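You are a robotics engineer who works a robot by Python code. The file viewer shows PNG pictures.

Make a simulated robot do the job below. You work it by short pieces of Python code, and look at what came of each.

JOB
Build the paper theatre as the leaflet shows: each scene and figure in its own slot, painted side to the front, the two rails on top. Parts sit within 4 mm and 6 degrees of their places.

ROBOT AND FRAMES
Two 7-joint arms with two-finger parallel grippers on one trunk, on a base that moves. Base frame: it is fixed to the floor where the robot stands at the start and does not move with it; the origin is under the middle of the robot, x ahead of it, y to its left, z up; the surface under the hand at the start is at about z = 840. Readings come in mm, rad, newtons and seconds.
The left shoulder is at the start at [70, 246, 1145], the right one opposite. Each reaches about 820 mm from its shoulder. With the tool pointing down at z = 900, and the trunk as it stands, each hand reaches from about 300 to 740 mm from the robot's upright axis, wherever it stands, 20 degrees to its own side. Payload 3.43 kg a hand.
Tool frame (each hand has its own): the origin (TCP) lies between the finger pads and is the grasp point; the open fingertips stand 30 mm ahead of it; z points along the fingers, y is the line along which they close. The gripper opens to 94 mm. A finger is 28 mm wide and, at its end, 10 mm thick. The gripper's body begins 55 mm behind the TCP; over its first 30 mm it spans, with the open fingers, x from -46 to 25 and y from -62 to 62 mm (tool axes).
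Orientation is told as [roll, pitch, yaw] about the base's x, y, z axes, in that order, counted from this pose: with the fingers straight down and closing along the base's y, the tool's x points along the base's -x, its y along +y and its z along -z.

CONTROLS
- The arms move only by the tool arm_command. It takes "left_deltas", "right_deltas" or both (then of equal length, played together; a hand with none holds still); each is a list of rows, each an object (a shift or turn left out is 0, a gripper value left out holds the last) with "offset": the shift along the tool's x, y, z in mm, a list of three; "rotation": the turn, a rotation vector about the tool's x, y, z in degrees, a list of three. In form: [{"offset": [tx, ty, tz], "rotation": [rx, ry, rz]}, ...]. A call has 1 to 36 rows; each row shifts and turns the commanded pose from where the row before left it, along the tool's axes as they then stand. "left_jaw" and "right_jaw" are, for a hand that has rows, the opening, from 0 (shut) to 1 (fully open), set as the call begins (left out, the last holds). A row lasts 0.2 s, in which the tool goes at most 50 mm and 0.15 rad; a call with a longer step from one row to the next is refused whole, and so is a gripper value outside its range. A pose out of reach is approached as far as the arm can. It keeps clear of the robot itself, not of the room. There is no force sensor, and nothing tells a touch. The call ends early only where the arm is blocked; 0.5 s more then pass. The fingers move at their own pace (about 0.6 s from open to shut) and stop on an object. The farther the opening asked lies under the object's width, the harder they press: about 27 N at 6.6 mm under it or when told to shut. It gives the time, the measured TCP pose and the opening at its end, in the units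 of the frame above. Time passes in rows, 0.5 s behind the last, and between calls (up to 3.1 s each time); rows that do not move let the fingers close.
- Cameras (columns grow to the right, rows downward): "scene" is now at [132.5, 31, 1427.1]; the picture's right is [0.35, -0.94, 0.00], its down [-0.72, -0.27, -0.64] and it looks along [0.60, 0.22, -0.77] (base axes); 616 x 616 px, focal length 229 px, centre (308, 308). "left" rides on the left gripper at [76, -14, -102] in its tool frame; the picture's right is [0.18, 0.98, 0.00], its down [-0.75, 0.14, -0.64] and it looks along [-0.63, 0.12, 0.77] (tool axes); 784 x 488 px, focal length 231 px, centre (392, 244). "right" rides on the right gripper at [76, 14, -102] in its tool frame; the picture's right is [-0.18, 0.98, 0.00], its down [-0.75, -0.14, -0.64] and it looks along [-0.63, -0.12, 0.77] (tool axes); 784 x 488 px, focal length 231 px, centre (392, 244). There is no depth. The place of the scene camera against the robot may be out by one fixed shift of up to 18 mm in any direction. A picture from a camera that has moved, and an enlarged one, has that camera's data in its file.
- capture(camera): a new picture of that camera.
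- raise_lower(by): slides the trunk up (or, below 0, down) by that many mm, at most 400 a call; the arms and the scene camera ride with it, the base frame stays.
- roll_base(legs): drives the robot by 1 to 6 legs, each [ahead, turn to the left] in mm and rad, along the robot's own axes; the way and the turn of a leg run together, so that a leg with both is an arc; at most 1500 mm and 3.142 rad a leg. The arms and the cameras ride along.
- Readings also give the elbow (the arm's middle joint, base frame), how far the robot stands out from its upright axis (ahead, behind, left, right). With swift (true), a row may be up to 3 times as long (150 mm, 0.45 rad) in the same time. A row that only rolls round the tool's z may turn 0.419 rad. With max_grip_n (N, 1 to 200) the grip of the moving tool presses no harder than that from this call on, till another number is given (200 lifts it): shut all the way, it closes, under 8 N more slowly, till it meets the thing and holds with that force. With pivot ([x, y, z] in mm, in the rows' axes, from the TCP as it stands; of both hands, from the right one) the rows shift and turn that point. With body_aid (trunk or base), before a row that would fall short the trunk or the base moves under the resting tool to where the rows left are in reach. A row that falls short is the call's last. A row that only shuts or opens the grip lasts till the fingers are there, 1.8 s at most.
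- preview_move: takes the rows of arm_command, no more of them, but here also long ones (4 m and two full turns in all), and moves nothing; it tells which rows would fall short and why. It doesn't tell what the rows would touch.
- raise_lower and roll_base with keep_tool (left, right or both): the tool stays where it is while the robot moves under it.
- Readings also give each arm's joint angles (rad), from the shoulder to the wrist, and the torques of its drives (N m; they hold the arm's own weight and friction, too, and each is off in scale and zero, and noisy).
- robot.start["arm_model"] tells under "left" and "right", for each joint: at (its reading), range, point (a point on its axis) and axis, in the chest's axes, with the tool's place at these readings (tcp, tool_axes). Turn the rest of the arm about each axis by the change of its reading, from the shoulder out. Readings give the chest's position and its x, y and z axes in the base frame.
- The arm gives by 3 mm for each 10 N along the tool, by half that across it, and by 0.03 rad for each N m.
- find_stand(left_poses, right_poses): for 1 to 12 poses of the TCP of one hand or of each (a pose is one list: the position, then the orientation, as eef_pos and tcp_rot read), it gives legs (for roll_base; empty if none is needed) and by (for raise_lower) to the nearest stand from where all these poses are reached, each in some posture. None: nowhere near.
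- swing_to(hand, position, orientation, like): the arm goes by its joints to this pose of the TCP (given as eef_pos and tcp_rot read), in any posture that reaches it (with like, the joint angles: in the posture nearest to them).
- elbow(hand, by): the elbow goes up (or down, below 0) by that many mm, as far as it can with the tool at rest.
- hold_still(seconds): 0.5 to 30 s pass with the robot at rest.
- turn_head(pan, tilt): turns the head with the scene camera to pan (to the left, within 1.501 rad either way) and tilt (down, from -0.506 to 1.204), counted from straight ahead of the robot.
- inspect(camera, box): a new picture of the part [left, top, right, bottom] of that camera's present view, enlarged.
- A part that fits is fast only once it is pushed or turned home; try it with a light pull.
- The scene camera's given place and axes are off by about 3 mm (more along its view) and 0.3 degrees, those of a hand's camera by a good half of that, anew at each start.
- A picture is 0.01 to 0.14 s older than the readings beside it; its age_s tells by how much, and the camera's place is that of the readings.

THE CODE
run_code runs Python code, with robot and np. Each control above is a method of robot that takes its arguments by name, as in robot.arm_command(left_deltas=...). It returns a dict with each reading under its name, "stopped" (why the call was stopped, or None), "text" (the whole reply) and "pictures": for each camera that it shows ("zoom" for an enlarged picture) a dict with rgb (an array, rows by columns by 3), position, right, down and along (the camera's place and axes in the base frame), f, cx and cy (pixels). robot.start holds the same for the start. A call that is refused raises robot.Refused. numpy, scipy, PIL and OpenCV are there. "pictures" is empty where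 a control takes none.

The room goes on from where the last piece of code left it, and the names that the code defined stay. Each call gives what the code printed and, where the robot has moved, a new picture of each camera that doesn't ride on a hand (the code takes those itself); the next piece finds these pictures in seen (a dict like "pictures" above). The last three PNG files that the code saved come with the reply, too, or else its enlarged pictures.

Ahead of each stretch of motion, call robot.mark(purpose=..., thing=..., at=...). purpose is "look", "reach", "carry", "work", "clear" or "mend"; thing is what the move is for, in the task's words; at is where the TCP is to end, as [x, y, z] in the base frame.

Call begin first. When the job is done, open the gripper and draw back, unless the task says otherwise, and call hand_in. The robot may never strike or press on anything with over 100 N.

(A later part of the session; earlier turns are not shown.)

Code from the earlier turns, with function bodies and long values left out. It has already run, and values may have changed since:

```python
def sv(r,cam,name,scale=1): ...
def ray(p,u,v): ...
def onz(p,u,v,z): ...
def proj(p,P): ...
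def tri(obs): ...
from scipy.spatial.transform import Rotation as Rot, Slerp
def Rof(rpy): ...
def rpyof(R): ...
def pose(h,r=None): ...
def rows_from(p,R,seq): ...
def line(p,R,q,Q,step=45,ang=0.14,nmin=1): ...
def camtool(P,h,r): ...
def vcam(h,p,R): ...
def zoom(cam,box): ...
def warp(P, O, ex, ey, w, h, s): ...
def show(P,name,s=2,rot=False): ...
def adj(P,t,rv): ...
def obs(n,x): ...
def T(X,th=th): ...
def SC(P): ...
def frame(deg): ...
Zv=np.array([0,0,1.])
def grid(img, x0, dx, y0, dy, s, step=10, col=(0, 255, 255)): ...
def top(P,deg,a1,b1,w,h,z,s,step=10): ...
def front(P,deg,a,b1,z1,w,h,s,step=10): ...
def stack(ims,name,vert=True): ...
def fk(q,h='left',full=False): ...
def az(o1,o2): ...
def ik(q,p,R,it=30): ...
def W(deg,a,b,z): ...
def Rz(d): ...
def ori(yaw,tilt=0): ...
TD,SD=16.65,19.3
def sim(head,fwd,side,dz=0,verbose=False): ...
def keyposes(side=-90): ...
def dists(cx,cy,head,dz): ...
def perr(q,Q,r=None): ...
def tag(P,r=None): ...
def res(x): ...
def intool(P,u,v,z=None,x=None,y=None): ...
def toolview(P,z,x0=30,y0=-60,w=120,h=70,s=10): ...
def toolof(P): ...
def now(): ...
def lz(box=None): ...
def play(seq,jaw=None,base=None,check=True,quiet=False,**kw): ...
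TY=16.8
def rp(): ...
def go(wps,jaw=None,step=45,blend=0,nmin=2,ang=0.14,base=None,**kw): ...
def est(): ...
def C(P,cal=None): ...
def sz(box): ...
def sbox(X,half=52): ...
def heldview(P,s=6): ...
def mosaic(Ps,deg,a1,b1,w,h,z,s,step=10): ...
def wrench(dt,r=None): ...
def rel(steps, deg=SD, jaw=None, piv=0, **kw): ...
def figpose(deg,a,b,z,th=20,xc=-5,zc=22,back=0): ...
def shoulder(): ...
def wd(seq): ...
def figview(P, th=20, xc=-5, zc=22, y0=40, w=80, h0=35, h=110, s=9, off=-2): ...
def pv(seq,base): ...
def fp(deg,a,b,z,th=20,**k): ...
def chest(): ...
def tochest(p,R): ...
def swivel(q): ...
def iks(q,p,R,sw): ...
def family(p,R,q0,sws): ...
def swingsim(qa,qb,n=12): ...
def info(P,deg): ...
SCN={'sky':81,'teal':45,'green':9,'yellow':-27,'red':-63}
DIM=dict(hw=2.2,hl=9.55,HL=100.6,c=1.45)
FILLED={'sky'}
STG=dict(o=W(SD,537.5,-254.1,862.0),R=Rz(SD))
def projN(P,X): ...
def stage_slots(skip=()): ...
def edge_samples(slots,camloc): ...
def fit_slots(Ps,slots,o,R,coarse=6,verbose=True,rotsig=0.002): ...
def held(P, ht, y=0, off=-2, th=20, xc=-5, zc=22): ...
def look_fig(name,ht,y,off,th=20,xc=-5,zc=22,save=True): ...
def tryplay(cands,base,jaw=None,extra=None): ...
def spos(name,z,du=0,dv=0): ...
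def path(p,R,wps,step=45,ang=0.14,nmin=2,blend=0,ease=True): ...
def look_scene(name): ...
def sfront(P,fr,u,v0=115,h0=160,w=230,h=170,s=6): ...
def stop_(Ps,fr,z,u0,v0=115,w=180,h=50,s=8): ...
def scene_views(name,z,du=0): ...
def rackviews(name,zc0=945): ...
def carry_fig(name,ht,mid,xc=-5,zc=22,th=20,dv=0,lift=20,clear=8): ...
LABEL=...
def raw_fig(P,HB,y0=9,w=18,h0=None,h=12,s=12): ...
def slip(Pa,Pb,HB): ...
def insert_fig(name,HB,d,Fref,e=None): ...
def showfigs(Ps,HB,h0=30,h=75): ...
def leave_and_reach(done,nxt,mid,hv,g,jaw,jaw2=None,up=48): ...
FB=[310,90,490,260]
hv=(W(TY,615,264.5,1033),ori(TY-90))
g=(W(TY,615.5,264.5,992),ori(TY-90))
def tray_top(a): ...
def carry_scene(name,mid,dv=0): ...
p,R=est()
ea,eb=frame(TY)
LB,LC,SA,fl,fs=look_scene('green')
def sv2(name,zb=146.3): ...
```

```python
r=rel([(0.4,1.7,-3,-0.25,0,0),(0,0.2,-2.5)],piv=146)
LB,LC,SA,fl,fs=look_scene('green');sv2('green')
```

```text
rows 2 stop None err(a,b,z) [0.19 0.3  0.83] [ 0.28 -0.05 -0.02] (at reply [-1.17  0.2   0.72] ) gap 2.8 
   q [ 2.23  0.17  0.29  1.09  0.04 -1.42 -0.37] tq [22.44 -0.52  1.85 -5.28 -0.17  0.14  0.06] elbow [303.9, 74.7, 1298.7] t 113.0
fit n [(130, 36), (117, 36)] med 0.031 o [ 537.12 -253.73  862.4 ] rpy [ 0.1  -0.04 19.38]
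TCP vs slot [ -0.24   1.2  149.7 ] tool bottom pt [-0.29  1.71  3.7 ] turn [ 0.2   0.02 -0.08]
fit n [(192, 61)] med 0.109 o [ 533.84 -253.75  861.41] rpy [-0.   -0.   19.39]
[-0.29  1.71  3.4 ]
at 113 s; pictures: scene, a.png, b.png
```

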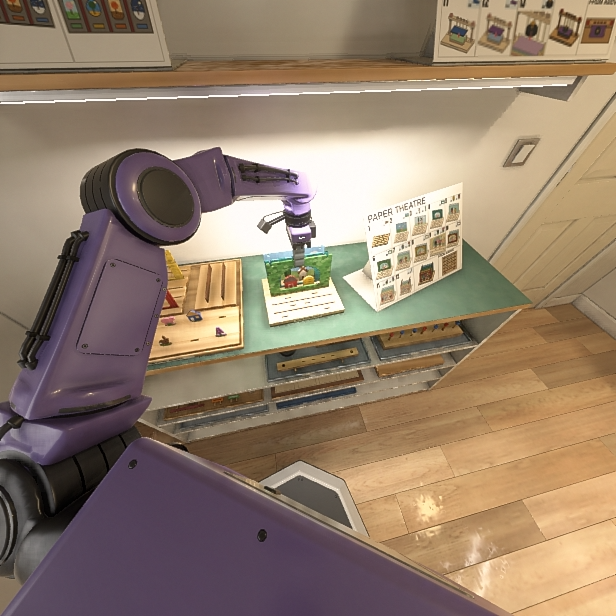

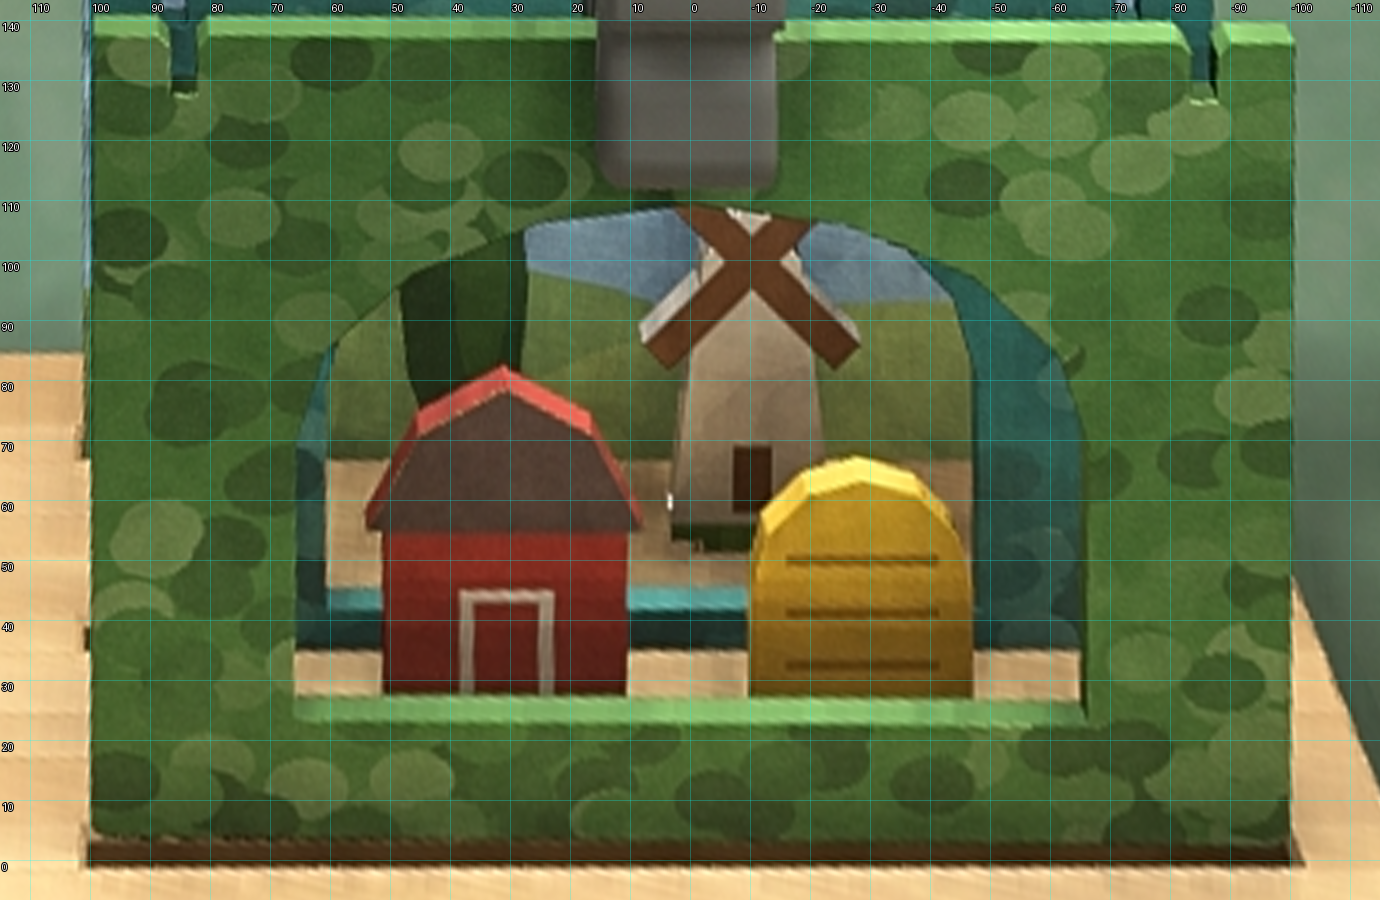

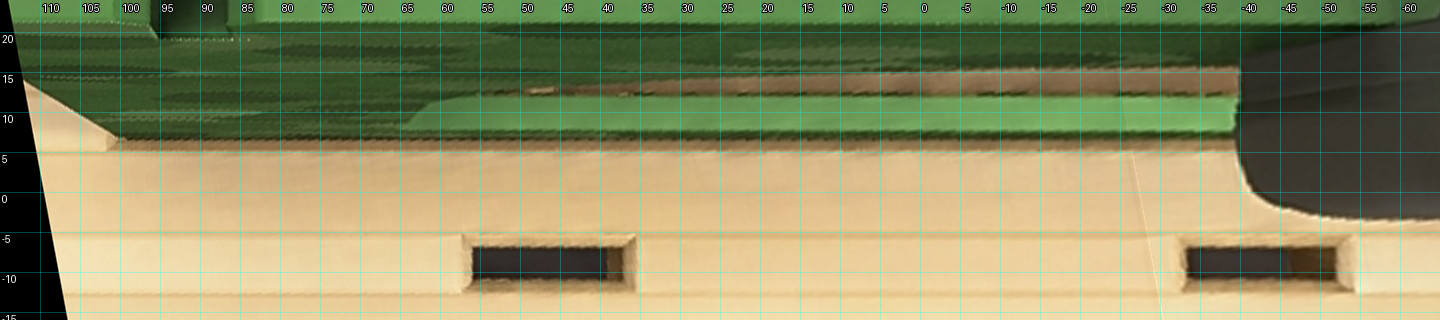

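```python
r=rel([(0.3,0,-1.5),(0,0,-3.3),(0,0,-3.5)])
LB,LC,SA,fl,fs=look_scene('green')
sfront(SA,fs,7,h0=140,h=150,s=5).save('a.png')
```

```text
rows 3 stop None err(a,b,z) [ 1.57 -0.06  1.  ] [-0.08 -0.13 -0.07] (at reply [0.65 1.41 0.94] ) gap 2.8 
   q [ 2.21  0.17  0.29  1.09  0.04 -1.4  -0.38] tq [21.17 -0.21  0.87 -4.58 -0.36 -0.06  0.07] elbow [306.8, 73.2, 1294.5] t 114.1
fit n [(126, 36), (119, 39)] med 0.04 o [ 537.8  -254.72  862.32] rpy [ 0.   -0.01 19.31]
TCP vs slot [  0.2    1.82 142.44] tool bottom pt [ 0.52  2.35 -3.56] turn [ 0.21 -0.13 -0.08]
fit n [(191, 61)] med 0.115 o [ 533.87 -253.76  861.3 ] rpy [-0.   -0.   19.38]
at 114 s; pictures: scene, a.png
```

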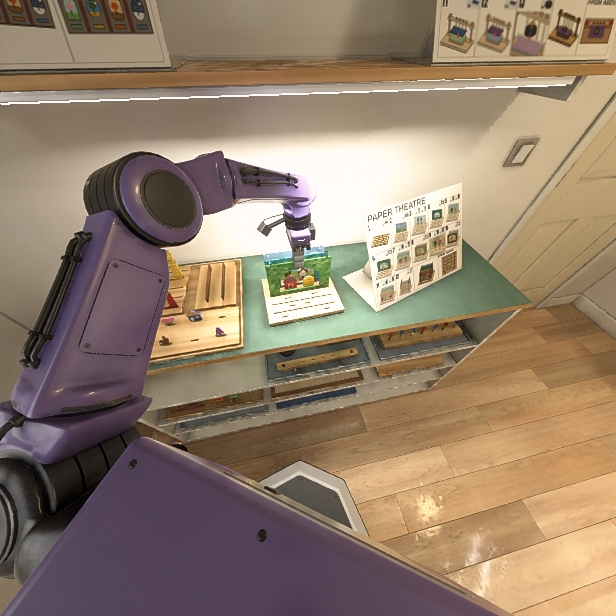

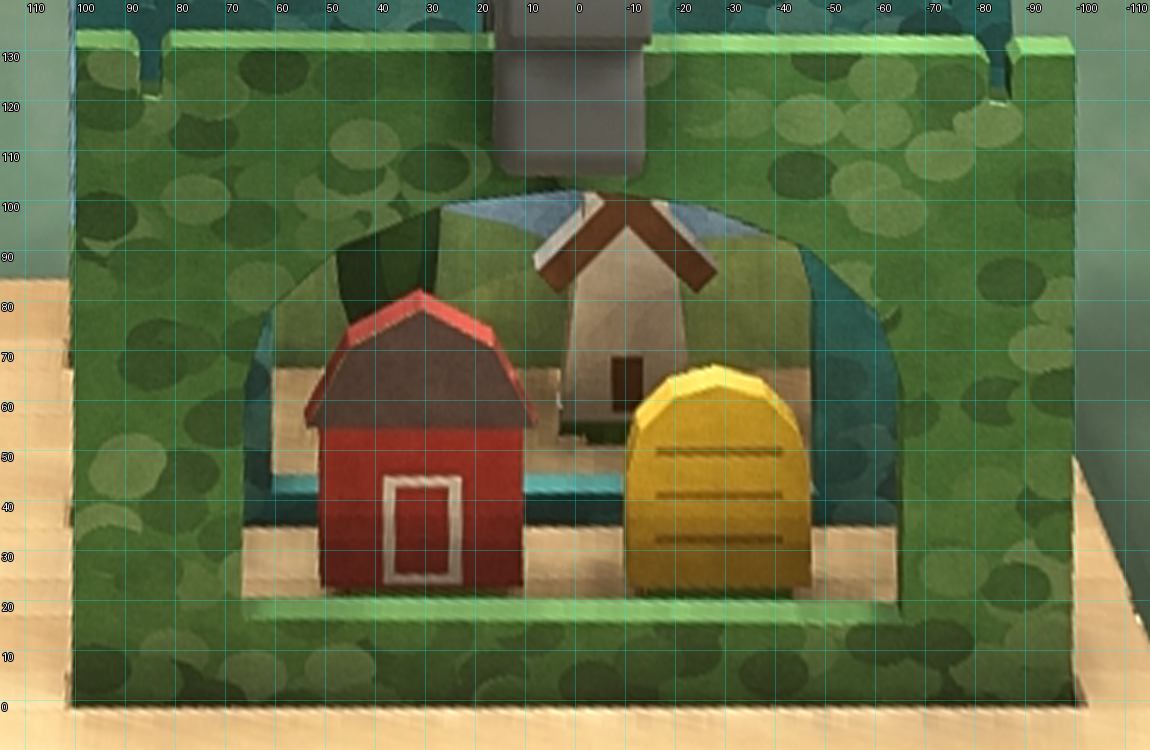

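```python
r=rel([(-0.3,-0.8,0.3),(0,0,-2),(0,0,-4),(0,0,-4.3)])
LB,LC,SA,fl,fs=look_scene('green')
sfront(SA,fs,7,h0=140,h=150,s=5).save('a.png')
```

```text
rows 4 stop None err(a,b,z) [-0.3   1.08 -0.57] [-0.45 -0.23  0.  ] (at reply [-0.09  1.82 -1.23] ) gap 2.8 
   q [ 2.21  0.17  0.29  1.1   0.02 -1.36 -0.39] tq [21.07 -0.72  1.85 -4.64  0.2   0.41  0.09] elbow [308.6, 72.7, 1295.4] t 115.4
fit n [(126, 36), (124, 40)] med 0.037 o [ 537.46 -254.52  861.67] rpy [ 0.   -0.17 19.27]
TCP vs slot [ -0.1    2.66 132.47] tool bottom pt [  0.28   2.13 -13.53] turn [-0.21 -0.15 -0.  ]
fit n [(191, 61)] med 0.114 o [ 533.84 -253.8   861.37] rpy [-0.   -0.   19.39]
at 115 s; pictures: scene, a.png
```

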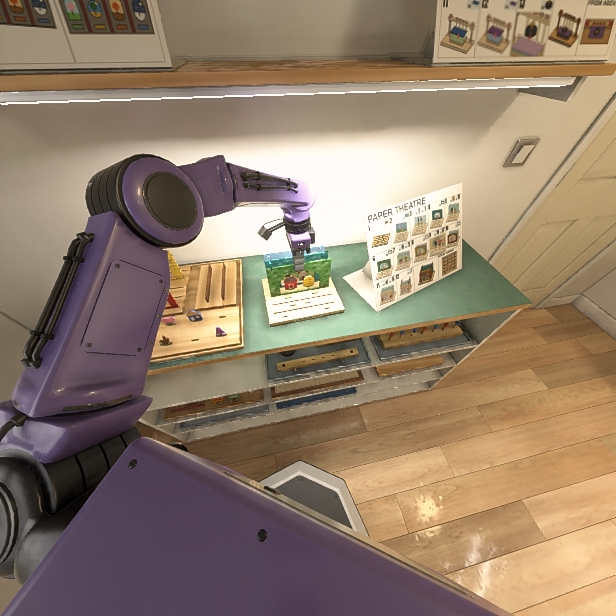

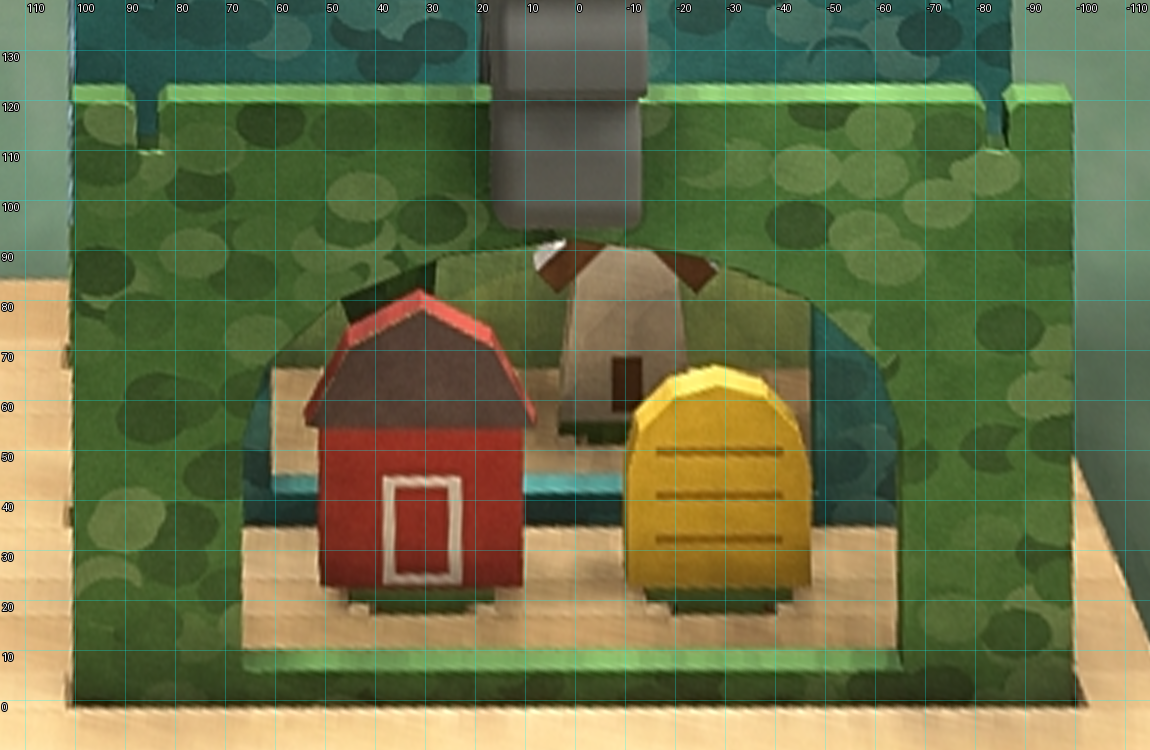

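```python
def leave_scene(done,nxt,mid,hv,g,jaw):
    p,R=est()
    robot.mark(purpose='clear',thing=LABEL[done],at=list(map(float,p+Zv*42)))
    rel([(0,0,0)],jaw=24,check=False);FILLED.add(done)
    robot.mark(purpose='reach',thing=LABEL[nxt],at=list(map(float,g[0])))
    b=est();return tryplay([path(*b,[(p+Zv*44,R)]+mid+[hv],blend=16,step=s) for s in (45,34,26)],b,extra=[g],jaw=jaw)
r=leave_scene('green','house',[(W(SD,500,-120,1038),ori(TY-55,3)),fp(TY,478,85,975,16)],fp(TY,500,101,889.5,back=35),fp(TY,500,101,889.5),32)
LB=rackviews('house')
```

```text
rows 1 stop None err(a,b,z) [-0.67  0.26 -1.64] [0.03 0.02 0.02] (at reply [-0.55 -0.36 -1.53] ) gap 23.8 
   q [ 2.21  0.17  0.28  1.11  0.02 -1.36 -0.39] tq [23.08 -0.61  1.72 -5.13 -0.12  0.16  0.07] elbow [308.6, 72.7, 1295.4] t 116.0
rows 16 stop None err(a,b,z) [2.89 1.46 1.3 ] [ 0.43  0.21 -0.25] (at reply [1.13 0.25 2.35] ) gap 32.0 
   q [ 2.84  0.28 -0.58  2.23 -0.16 -0.19  0.16] tq [10.21 -4.9   0.01 -3.83 -0.1   0.54  0.09] elbow [183.6, 162.9, 1398.5] t 119.6
tcp [478.67 102.52 942.66] cam [ 371.45   87.8  1012.52] rpy [  0.45 -19.78  16.4 ] [  0.4  -19.71  16.5 ]
at 120 s; pictures: scene, a.png
```

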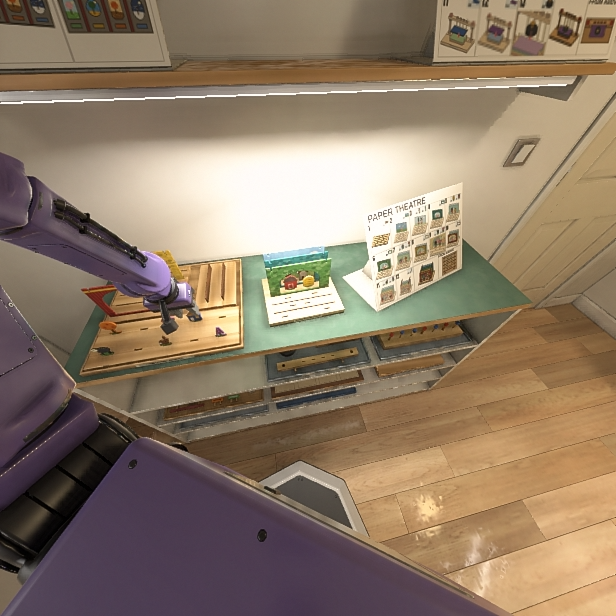

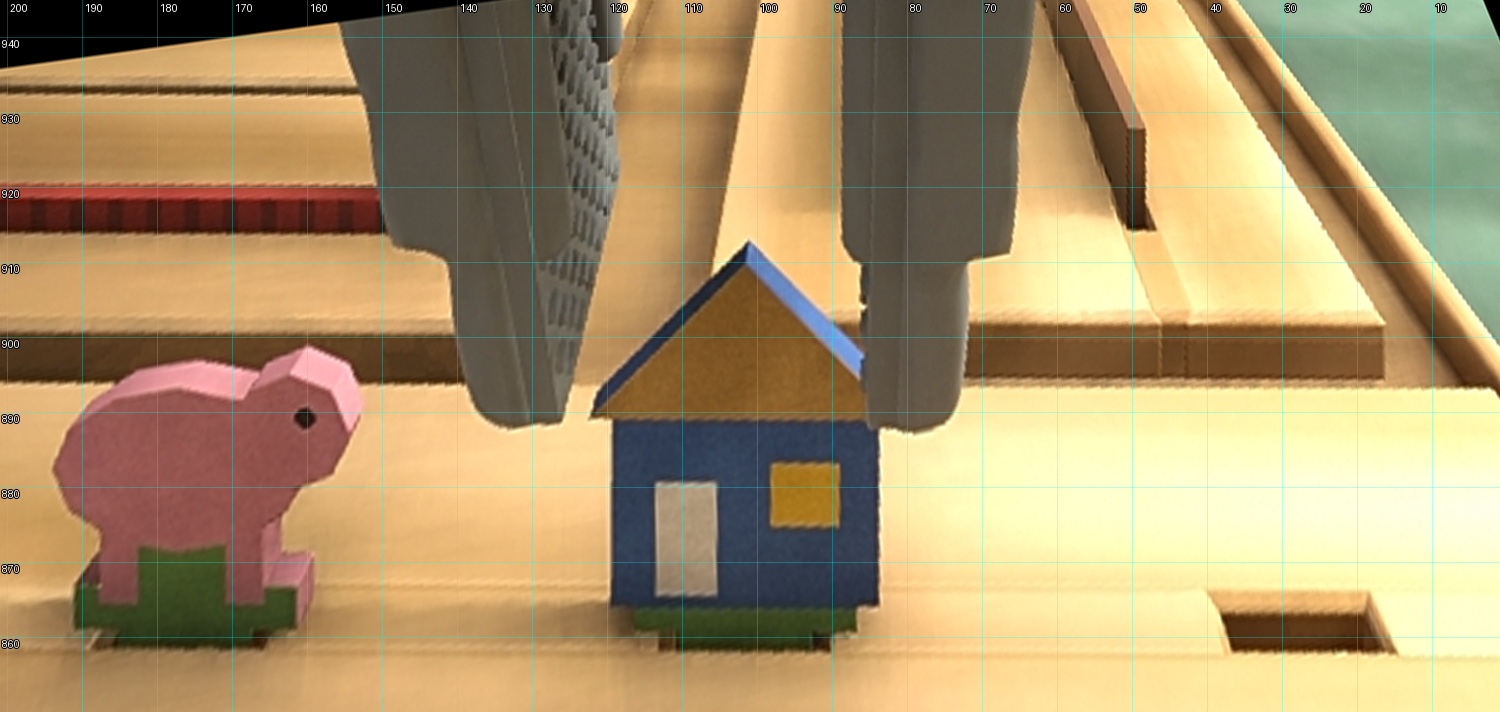

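```python
g=fp(TY,500.3,101.7,888.3);g=(g[0],ori(16.7,20))
r=go([g],jaw=50,step=12,base=LB['tool'])
F0=lz(FB);LB=rackviews('house')
figview(F0,y0=35,w=70,h0=30,h=75).save('b.png')
```

```text
rows 5 stop None err(a,b,z) [-0.27 -1.95  0.45] [-0.32 -0.22 -0.03] (at reply [-1.3  -2.55  0.04] ) gap 50.0 
   q [ 2.71  0.35 -0.55  2.18 -0.18 -0.08  0.13] tq [11.22 -4.56 -0.1  -3.81 -0.17  0.54  0.05] elbow [217.9, 172.6, 1375.0] t 121.2
tcp [487.85  99.74 907.71] cam [380.12  85.7  976.92] rpy [ -0.34 -20.23  16.79] [ -0.34 -20.05  16.73]
at 121 s; pictures: scene, a.png, b.png
```

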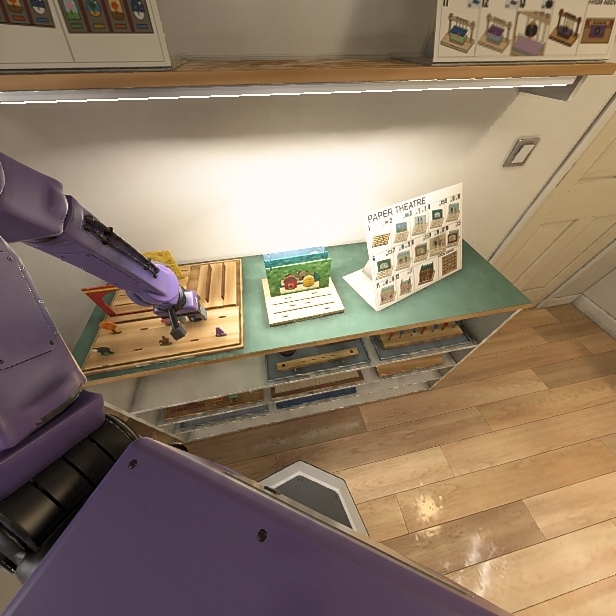

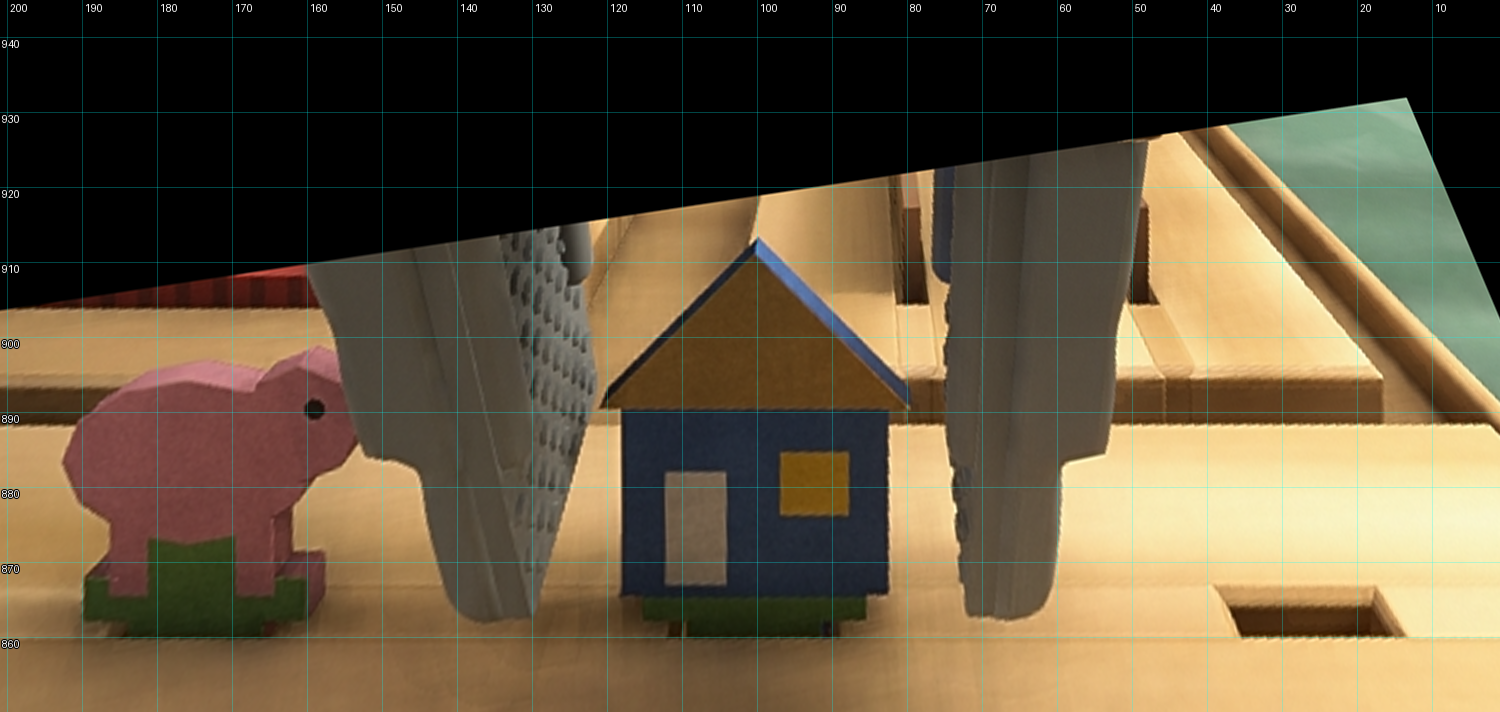

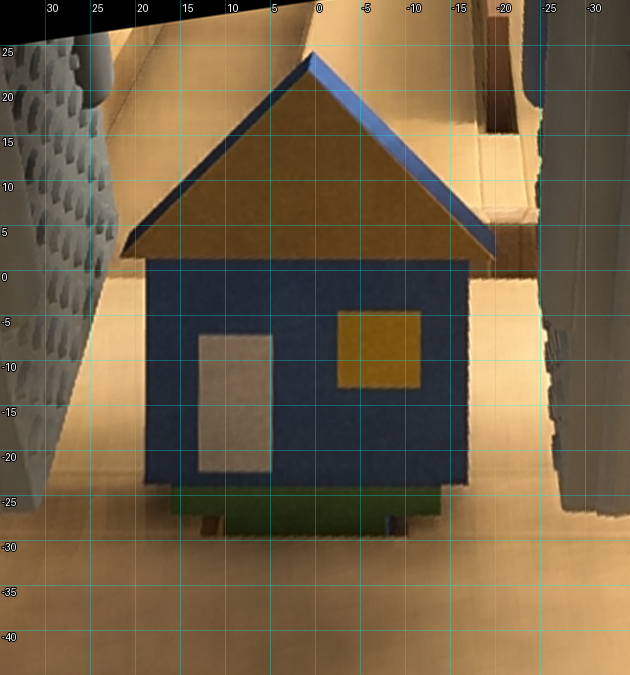

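```python
r=rel([(0,0.6,0),(0,0,0)],deg=TY,jaw=45)
r=rel([(0,0,0)],deg=TY,jaw=0)
F1=lz(FB)
r=carry_fig('house',-41.6,[fp(TY,498,85,928),fp(SD,500,-150,935)])
d,e,F=look_fig('house',-41.6,0,-2.1,save=False)
stack([figview(P,y0=35,w=70,h0=25,h=80,off=-2.1) for P in (F1,F)],'a.png',vert=False)
```

```text
rows 2 stop None err(a,b,z) [-0.52  2.   -0.49] [ 0.01 -0.14  0.34] (at reply [-2.3  -0.22 -0.61] ) gap 45.0 
   q [ 2.72  0.34 -0.55  2.19 -0.18 -0.08  0.14] tq [12.21 -4.49 -0.35 -3.67 -0.12  0.34  0.06] elbow [215.5, 172.1, 1378.9] t 122.0
rows 1 stop None err(a,b,z) [1.07 0.94 0.08] [-0.01 -0.04 -0.01] (at reply [-0.76 -1.36 -0.06] ) gap 40.7 
   q [ 2.72  0.34 -0.55  2.19 -0.18 -0.08  0.14] tq [11.29 -4.71 -0.24 -3.63 -0.06  0.41  0.08] elbow [215.5, 172.1, 1378.9] t 122.9
rows 13 stop None err(a,b,z) [-1.87  0.61  0.39] [-0.13  0.09 -0.04] (at reply [-3.18 -0.33 -0.16] ) gap 40.7 
   q [ 2.41 -0.24 -0.11  1.7   0.2  -0.52  0.79] tq [19.34  1.4  -3.14 -4.48 -0.25  0.45  0.06] elbow [242.9, -22.1, 1335.3] t 126.3
fit n [(164, 48)] med 0.038 o [ 536.83 -254.15  861.57] rpy [ 0.01  0.14 19.36]
house tab offset [-2.37  0.15  8.36] turn [-0.14 -0.05 -0.1 ]
at 126 s; pictures: scene, a.png
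```

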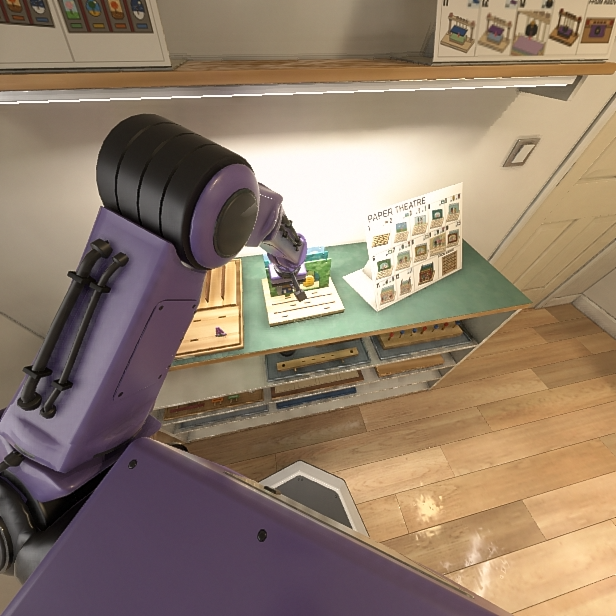

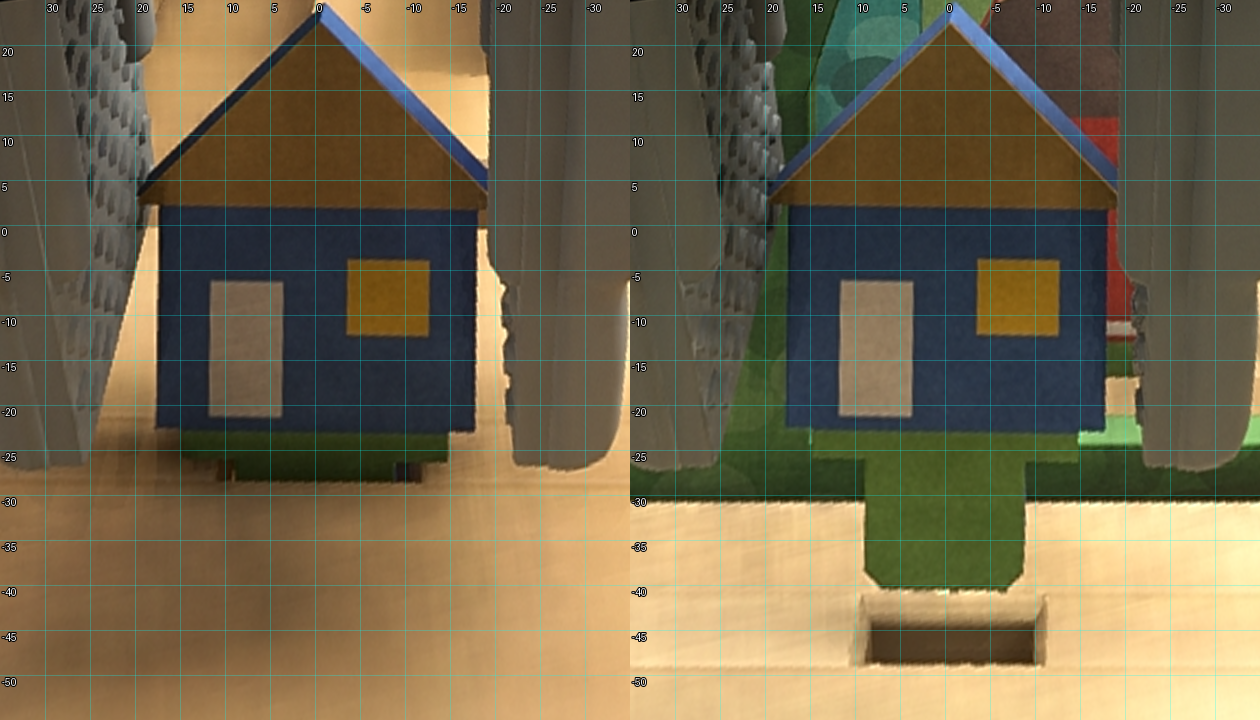

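```python
HB=dict(ht=-41.6,y=0.06,off=-1.2)
d,Fs=insert_fig('house',HB,d+[0.9,0.06,0],F)
showfigs(Fs,HB,h0=25,h=75)
```

```text
rows 2 stop None err(a,b,z) [ 2.48  2.13 -0.24] [ 0.06 -0.04  0.08] (at reply [-0.63  0.3   0.19] ) gap 40.7 
   q [ 2.39 -0.24 -0.12  1.68  0.2  -0.51  0.79] tq [19.21  1.52 -3.19 -4.43 -0.21  0.4   0.06] elbow [247.6, -20.5, 1331.8] t 127.4
fit n [(156, 47)] med 0.042 o [ 538.22 -252.74  861.25] rpy [ 0.01  0.02 19.36]
house tab offset [0.41 0.29 2.65] turn [-0.07  0.01 -0.1 ]
rows 3 stop None err(a,b,z) [-0.15  0.61  0.12] [0.   0.11 0.12] (at reply [ 0.16 -0.43 -0.14] ) gap 40.7 
   q [ 2.37 -0.24 -0.12  1.68  0.2  -0.49  0.79] tq [18.6   0.89 -3.09 -4.52 -0.13  0.42  0.15] elbow [249.8, -21.1, 1328.4] t 128.5
fit n [(154, 42)] med 0.041 o [ 536.8  -253.22  862.27] rpy [ 0.04  0.07 19.4 ]
house tab offset [-0.36  0.28 -4.75] turn [-0.06  0.08 -0.08]
slip (array([0., 0.]), 1.0)
rows 2 stop None err(a,b,z) [ 0.47 -0.84  1.83] [0.07 0.13 0.13] (at reply [-1.3  -1.1   0.22] ) gap 40.7 
   q [ 2.35 -0.24 -0.12  1.67  0.19 -0.48  0.79] tq [19.03  1.46 -3.63 -4.87 -0.23  0.64  0.11] elbow [251.8, -23.2, 1320.6] t 129.3
fit n [(143, 40)] med 0.039 o [ 537.49 -253.8   862.89] rpy [ 0.04  0.13 19.4 ]
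house tab offset [ -0.32  -0.68 -12.86] turn [-0.04  0.17 -0.07]
slip (array([0., 0.]), 0.98)
at 129 s; pictures: scene, a.png
```

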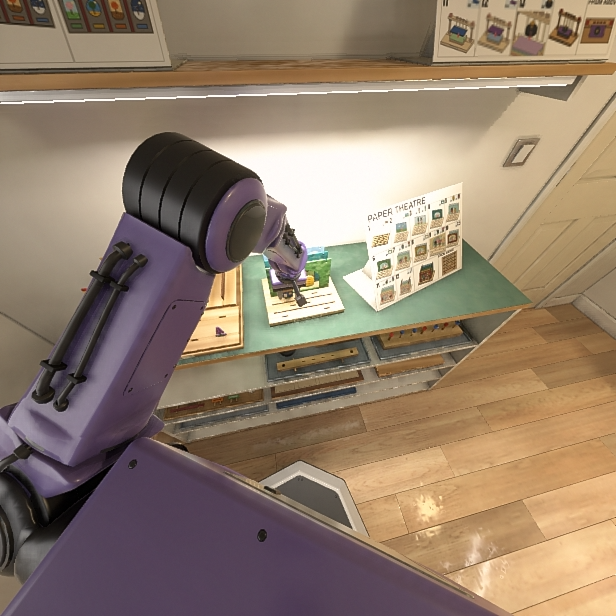

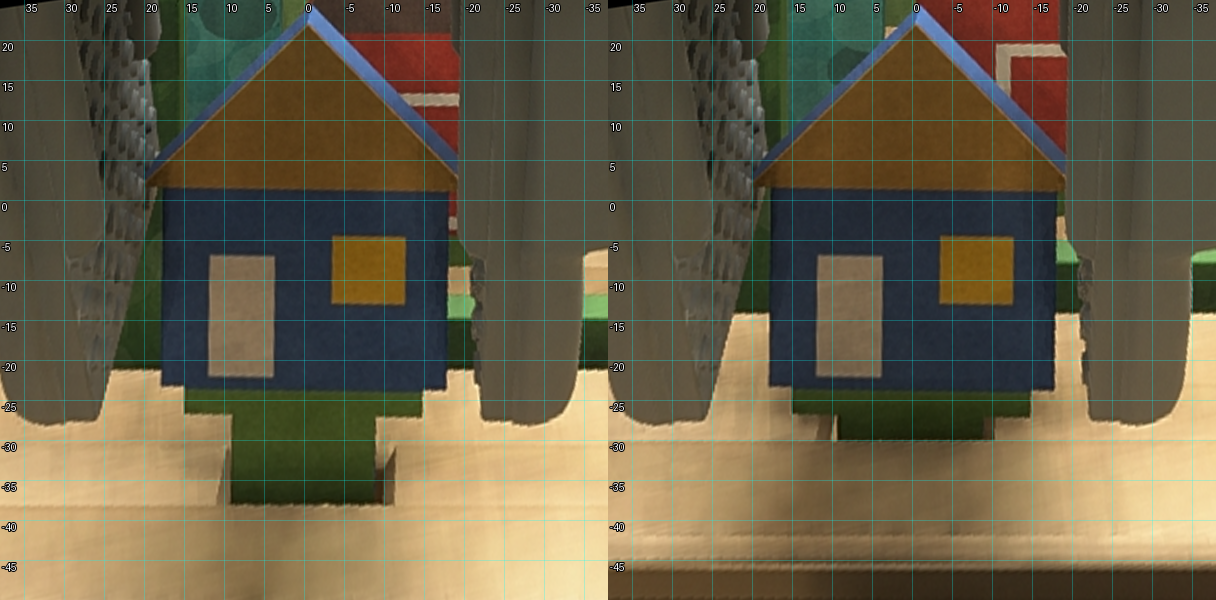

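```python
def leave_and_reach(done,nxt,mid,hv,g,jaw,jaw2=None,up=48,dz=0):
    p,R=est();ea,eb=frame(SD);out=p-ea*28+Zv*up
    robot.mark(purpose='clear',thing=LABEL[done],at=list(map(float,out)))
    rel([(0,0,dz)],jaw=jaw,check=False);FILLED.add(done)
    if jaw2 is not None:
        b=est();play(path(*b,[(out,R)],step=30,ease=False),base=b)
        robot.mark(purpose='reach',thing=LABEL[nxt],at=list(map(float,g[0])))
        b=est();return tryplay([path(*b,mid+[hv],blend=20,step=s) for s in (45,34,26)],b,extra=[g],jaw=jaw2)
    robot.mark(purpose='reach',thing=LABEL[nxt],at=list(map(float,g[0])))
    b=est();return tryplay([path(*b,[(out,R)]+mid+[hv],blend=20,step=s) for s in (45,34,26)],b,extra=[g])
r=leave_and_reach('house','orange',[fp(TY,478,290,955)],fp(TY,500,326,896.5,back=35),fp(TY,500,326,896.5),56,dz=-0.6)
LB=rackviews('orange');LW=lz([200,0,620,280]);mosaic([LW],TY,540,400,260,140,860,5).save('b.png')
```

```text
rows 1 stop None err(a,b,z) [ 0.22 -0.97 -0.22] [-0.06  0.    0.02] (at reply [-1.36 -0.29 -1.21] ) gap 55.8 
   q [ 2.35 -0.24 -0.12  1.67  0.19 -0.48  0.79] tq [19.89  0.93 -2.85 -4.07 -0.12  0.4   0.1 ] elbow [254.5, -22.1, 1321.0] t 130.1
rows 16 stop None err(a,b,z) [1.92 0.71 0.52] [ 0.03 -0.11 -0.05] (at reply [ 0.08  0.17 -1.75] ) gap 55.8 
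   q [ 2.9   0.53 -1.15  1.91  0.69 -0.5  -1.  ] tq [ 5.74 -8.63 -0.72 -4.61  0.22  0.38  0.07] elbow [165.4, 243.3, 1375.3] t 133.6
tcp [477.71 326.75 948.87] cam [ 370.14  312.15 1018.22] rpy [  0.03 -20.11  16.73] [  0.   -20.    16.73]
at 134 s; pictures: scene, a.png, b.png
```

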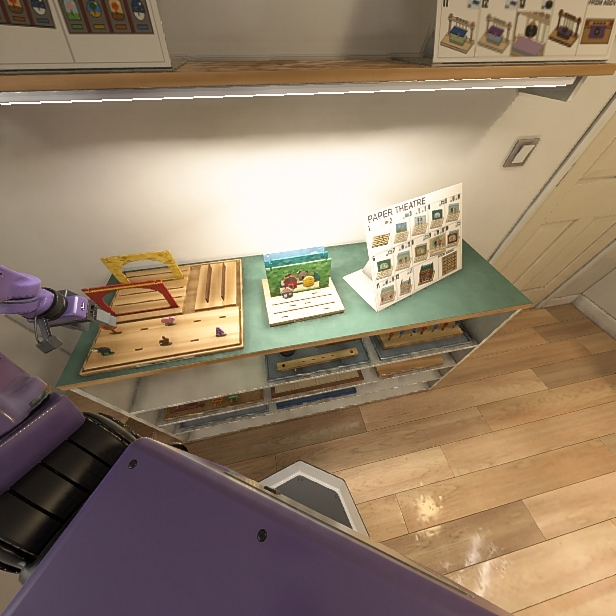

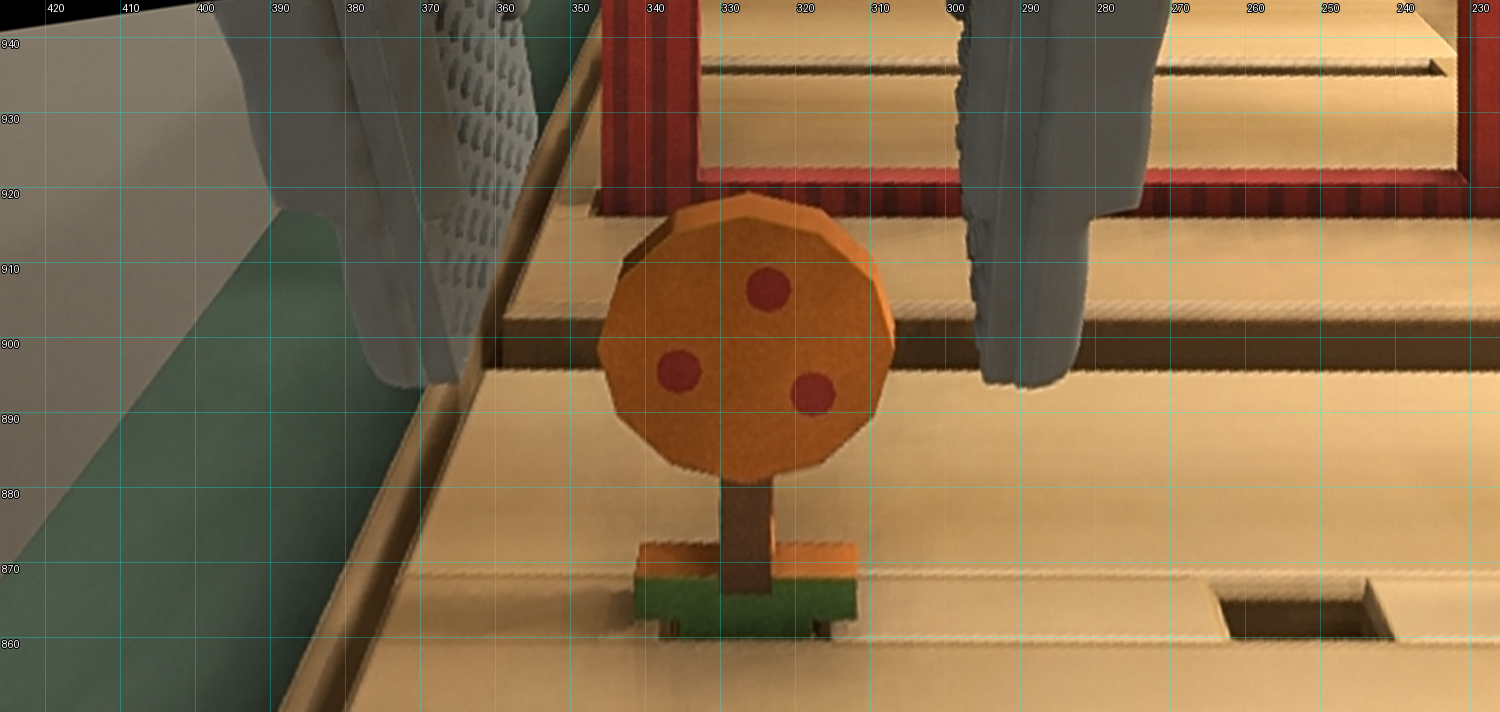

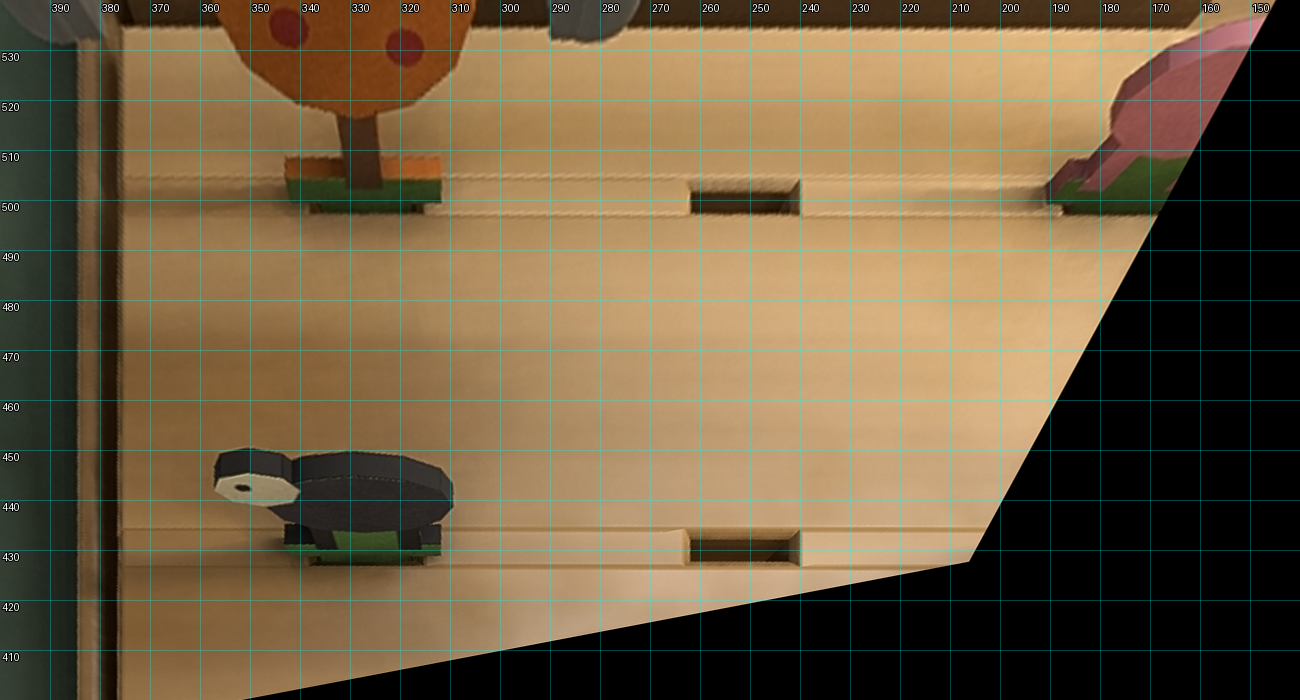

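```python
r=go([fp(TY,500.3,326.65,897.6)],jaw=47,step=14,base=LB['tool'])
F0=lz(FB);LB=rackviews('orange')
figview(F0,y0=35,w=70,h0=25,h=75).save('b.png')
```

```text
rows 4 stop None err(a,b,z) [-0.51 -1.27 -0.38] [ 0.02 -0.17 -0.04] (at reply [-2.45 -0.65 -0.86] ) gap 46.6 
   q [ 2.8   0.59 -1.1   1.87  0.84 -0.47 -1.14] tq [ 6.68 -8.85 -0.86 -4.37  0.22  0.35  0.07] elbow [192.7, 254.3, 1353.3] t 134.7
tcp [487.59 325.37 916.18] cam [379.96 310.75 985.42] rpy [  0.03 -20.17  16.75] [  0.06 -20.11  16.79]
at 135 s; pictures: scene, a.png, b.png
```

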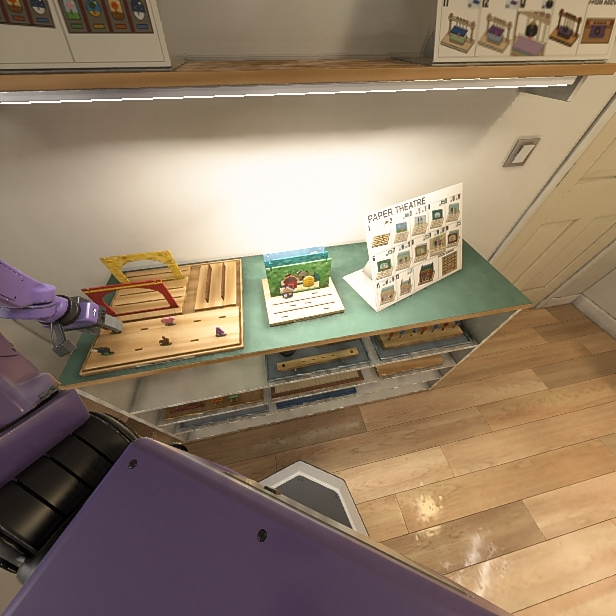

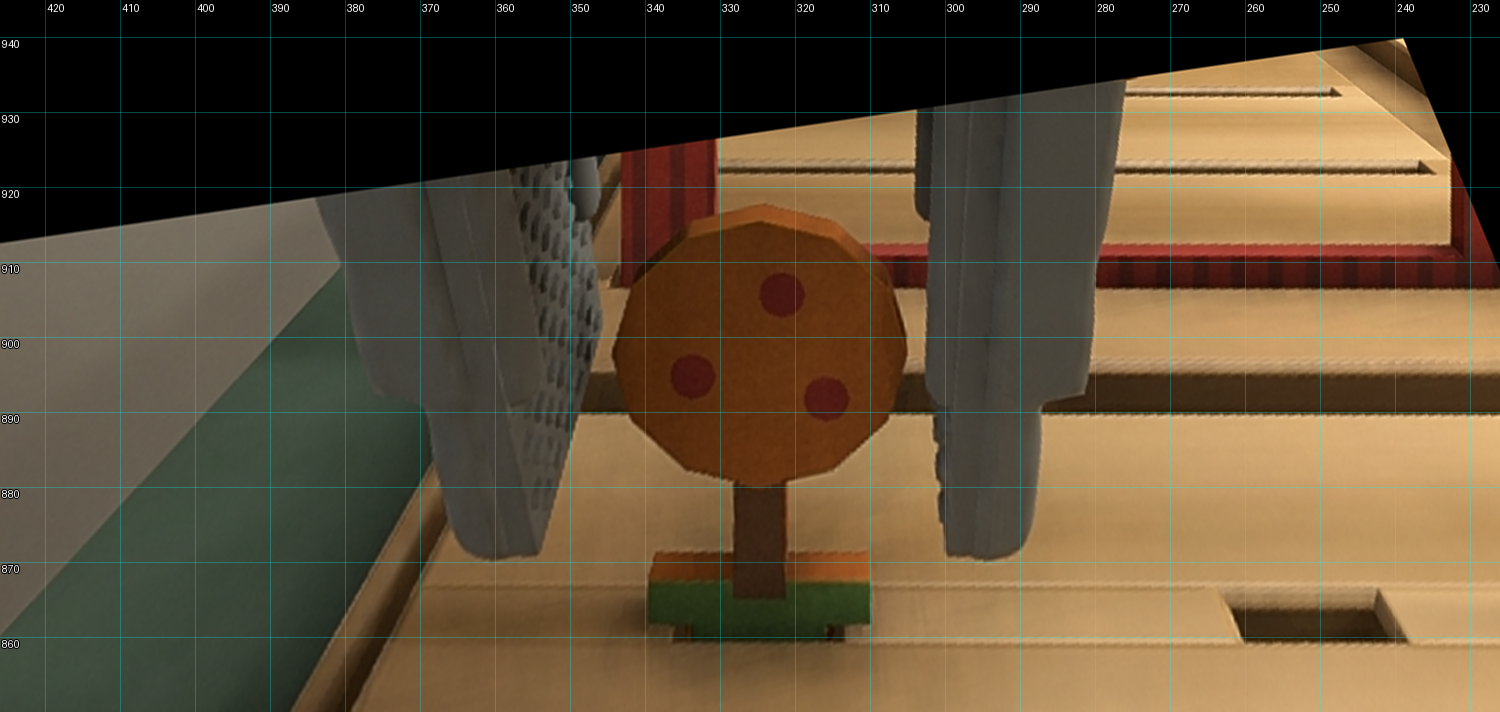

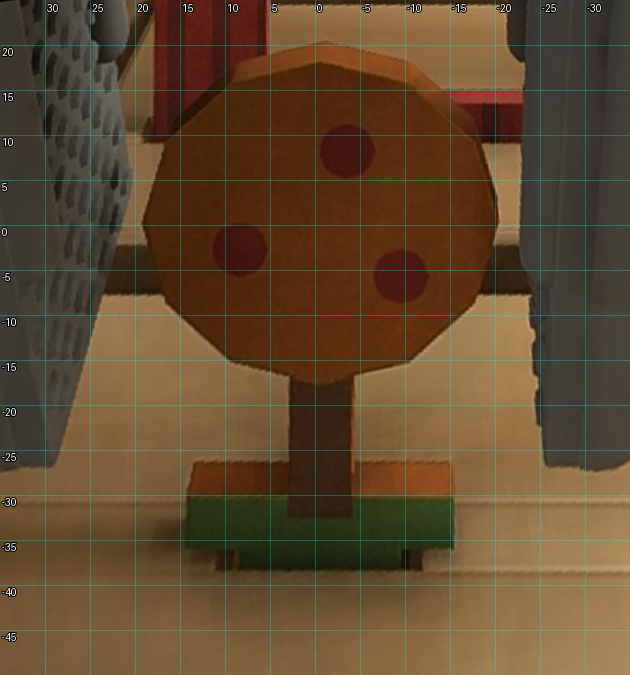

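```python
RK0={'sheep':(0,150),'poplar':(0,75),'rabbit':(0,0),'barn':(0,-75),'purple':(0,-150),'orange':(70,150),'mill':(70,75),'pig':(70,0),'house':(70,-75),'hay':(70,-150)}
RK=dict(o=W(TY,430.5,176.3,860.3),R=Rz(TY))
def fit_rack(name,th=20,xc=-5,zc=22,boxes=([200,0,620,280],)):
    Ps=[lz(b) for b in boxes]
    sl=[(u,v,DIM['hw'],DIM['hl']) for n,(u,v) in RK0.items() if n in FILLED]
    for P in Ps: P['rgb']=np.clip(P['rgb'].astype(float)*1.35,0,255).astype('u1')
    o,Rr=fit_slots(Ps,sl,RK['o'],RK['R'],coarse=4,rotsig=0.0015)
    c=Rr.T@(held(Ps[0],0,0,-2,th,xc,zc)-o)-[*RK0[name],0]
    print('contact point vs rack slot',c,'=> off',round(-2-c[0],2),'turn',Rot.from_matrix(Rr.T@Ps[0]['tool'][1]@ori(0,th).T).as_rotvec(degrees=True))
    return c,(o,Rr),Ps[0]
r=rel([(0,-0.45,0)],deg=TY,jaw=0)
F1=lz(FB)
c,fr,P=fit_rack('orange')
figview(F1,y0=35,w=70,h0=25,h=75,off=-2-c[0]).save('b.png')
```

```text
rows 1 stop None err(a,b,z) [1.04 0.14 0.13] [-0.02 -0.08 -0.02] (at reply [-0.84  0.82 -0.44] ) gap 38.2 
   q [ 2.8   0.6  -1.1   1.86  0.84 -0.47 -1.14] tq [ 7.49 -8.81 -1.14 -4.32  0.12  0.27  0.08] elbow [192.7, 254.3, 1353.3] t 135.4
fit n [(20, 8)] med 0.048 o [437.55 156.44 860.04] rpy [ 0.    0.   16.68]
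contact point vs rack slot [-0.68  0.14 37.11] => off -1.32 turn [ 0.03 -0.22  0.08]
at 135 s; pictures: scene, b.png
```

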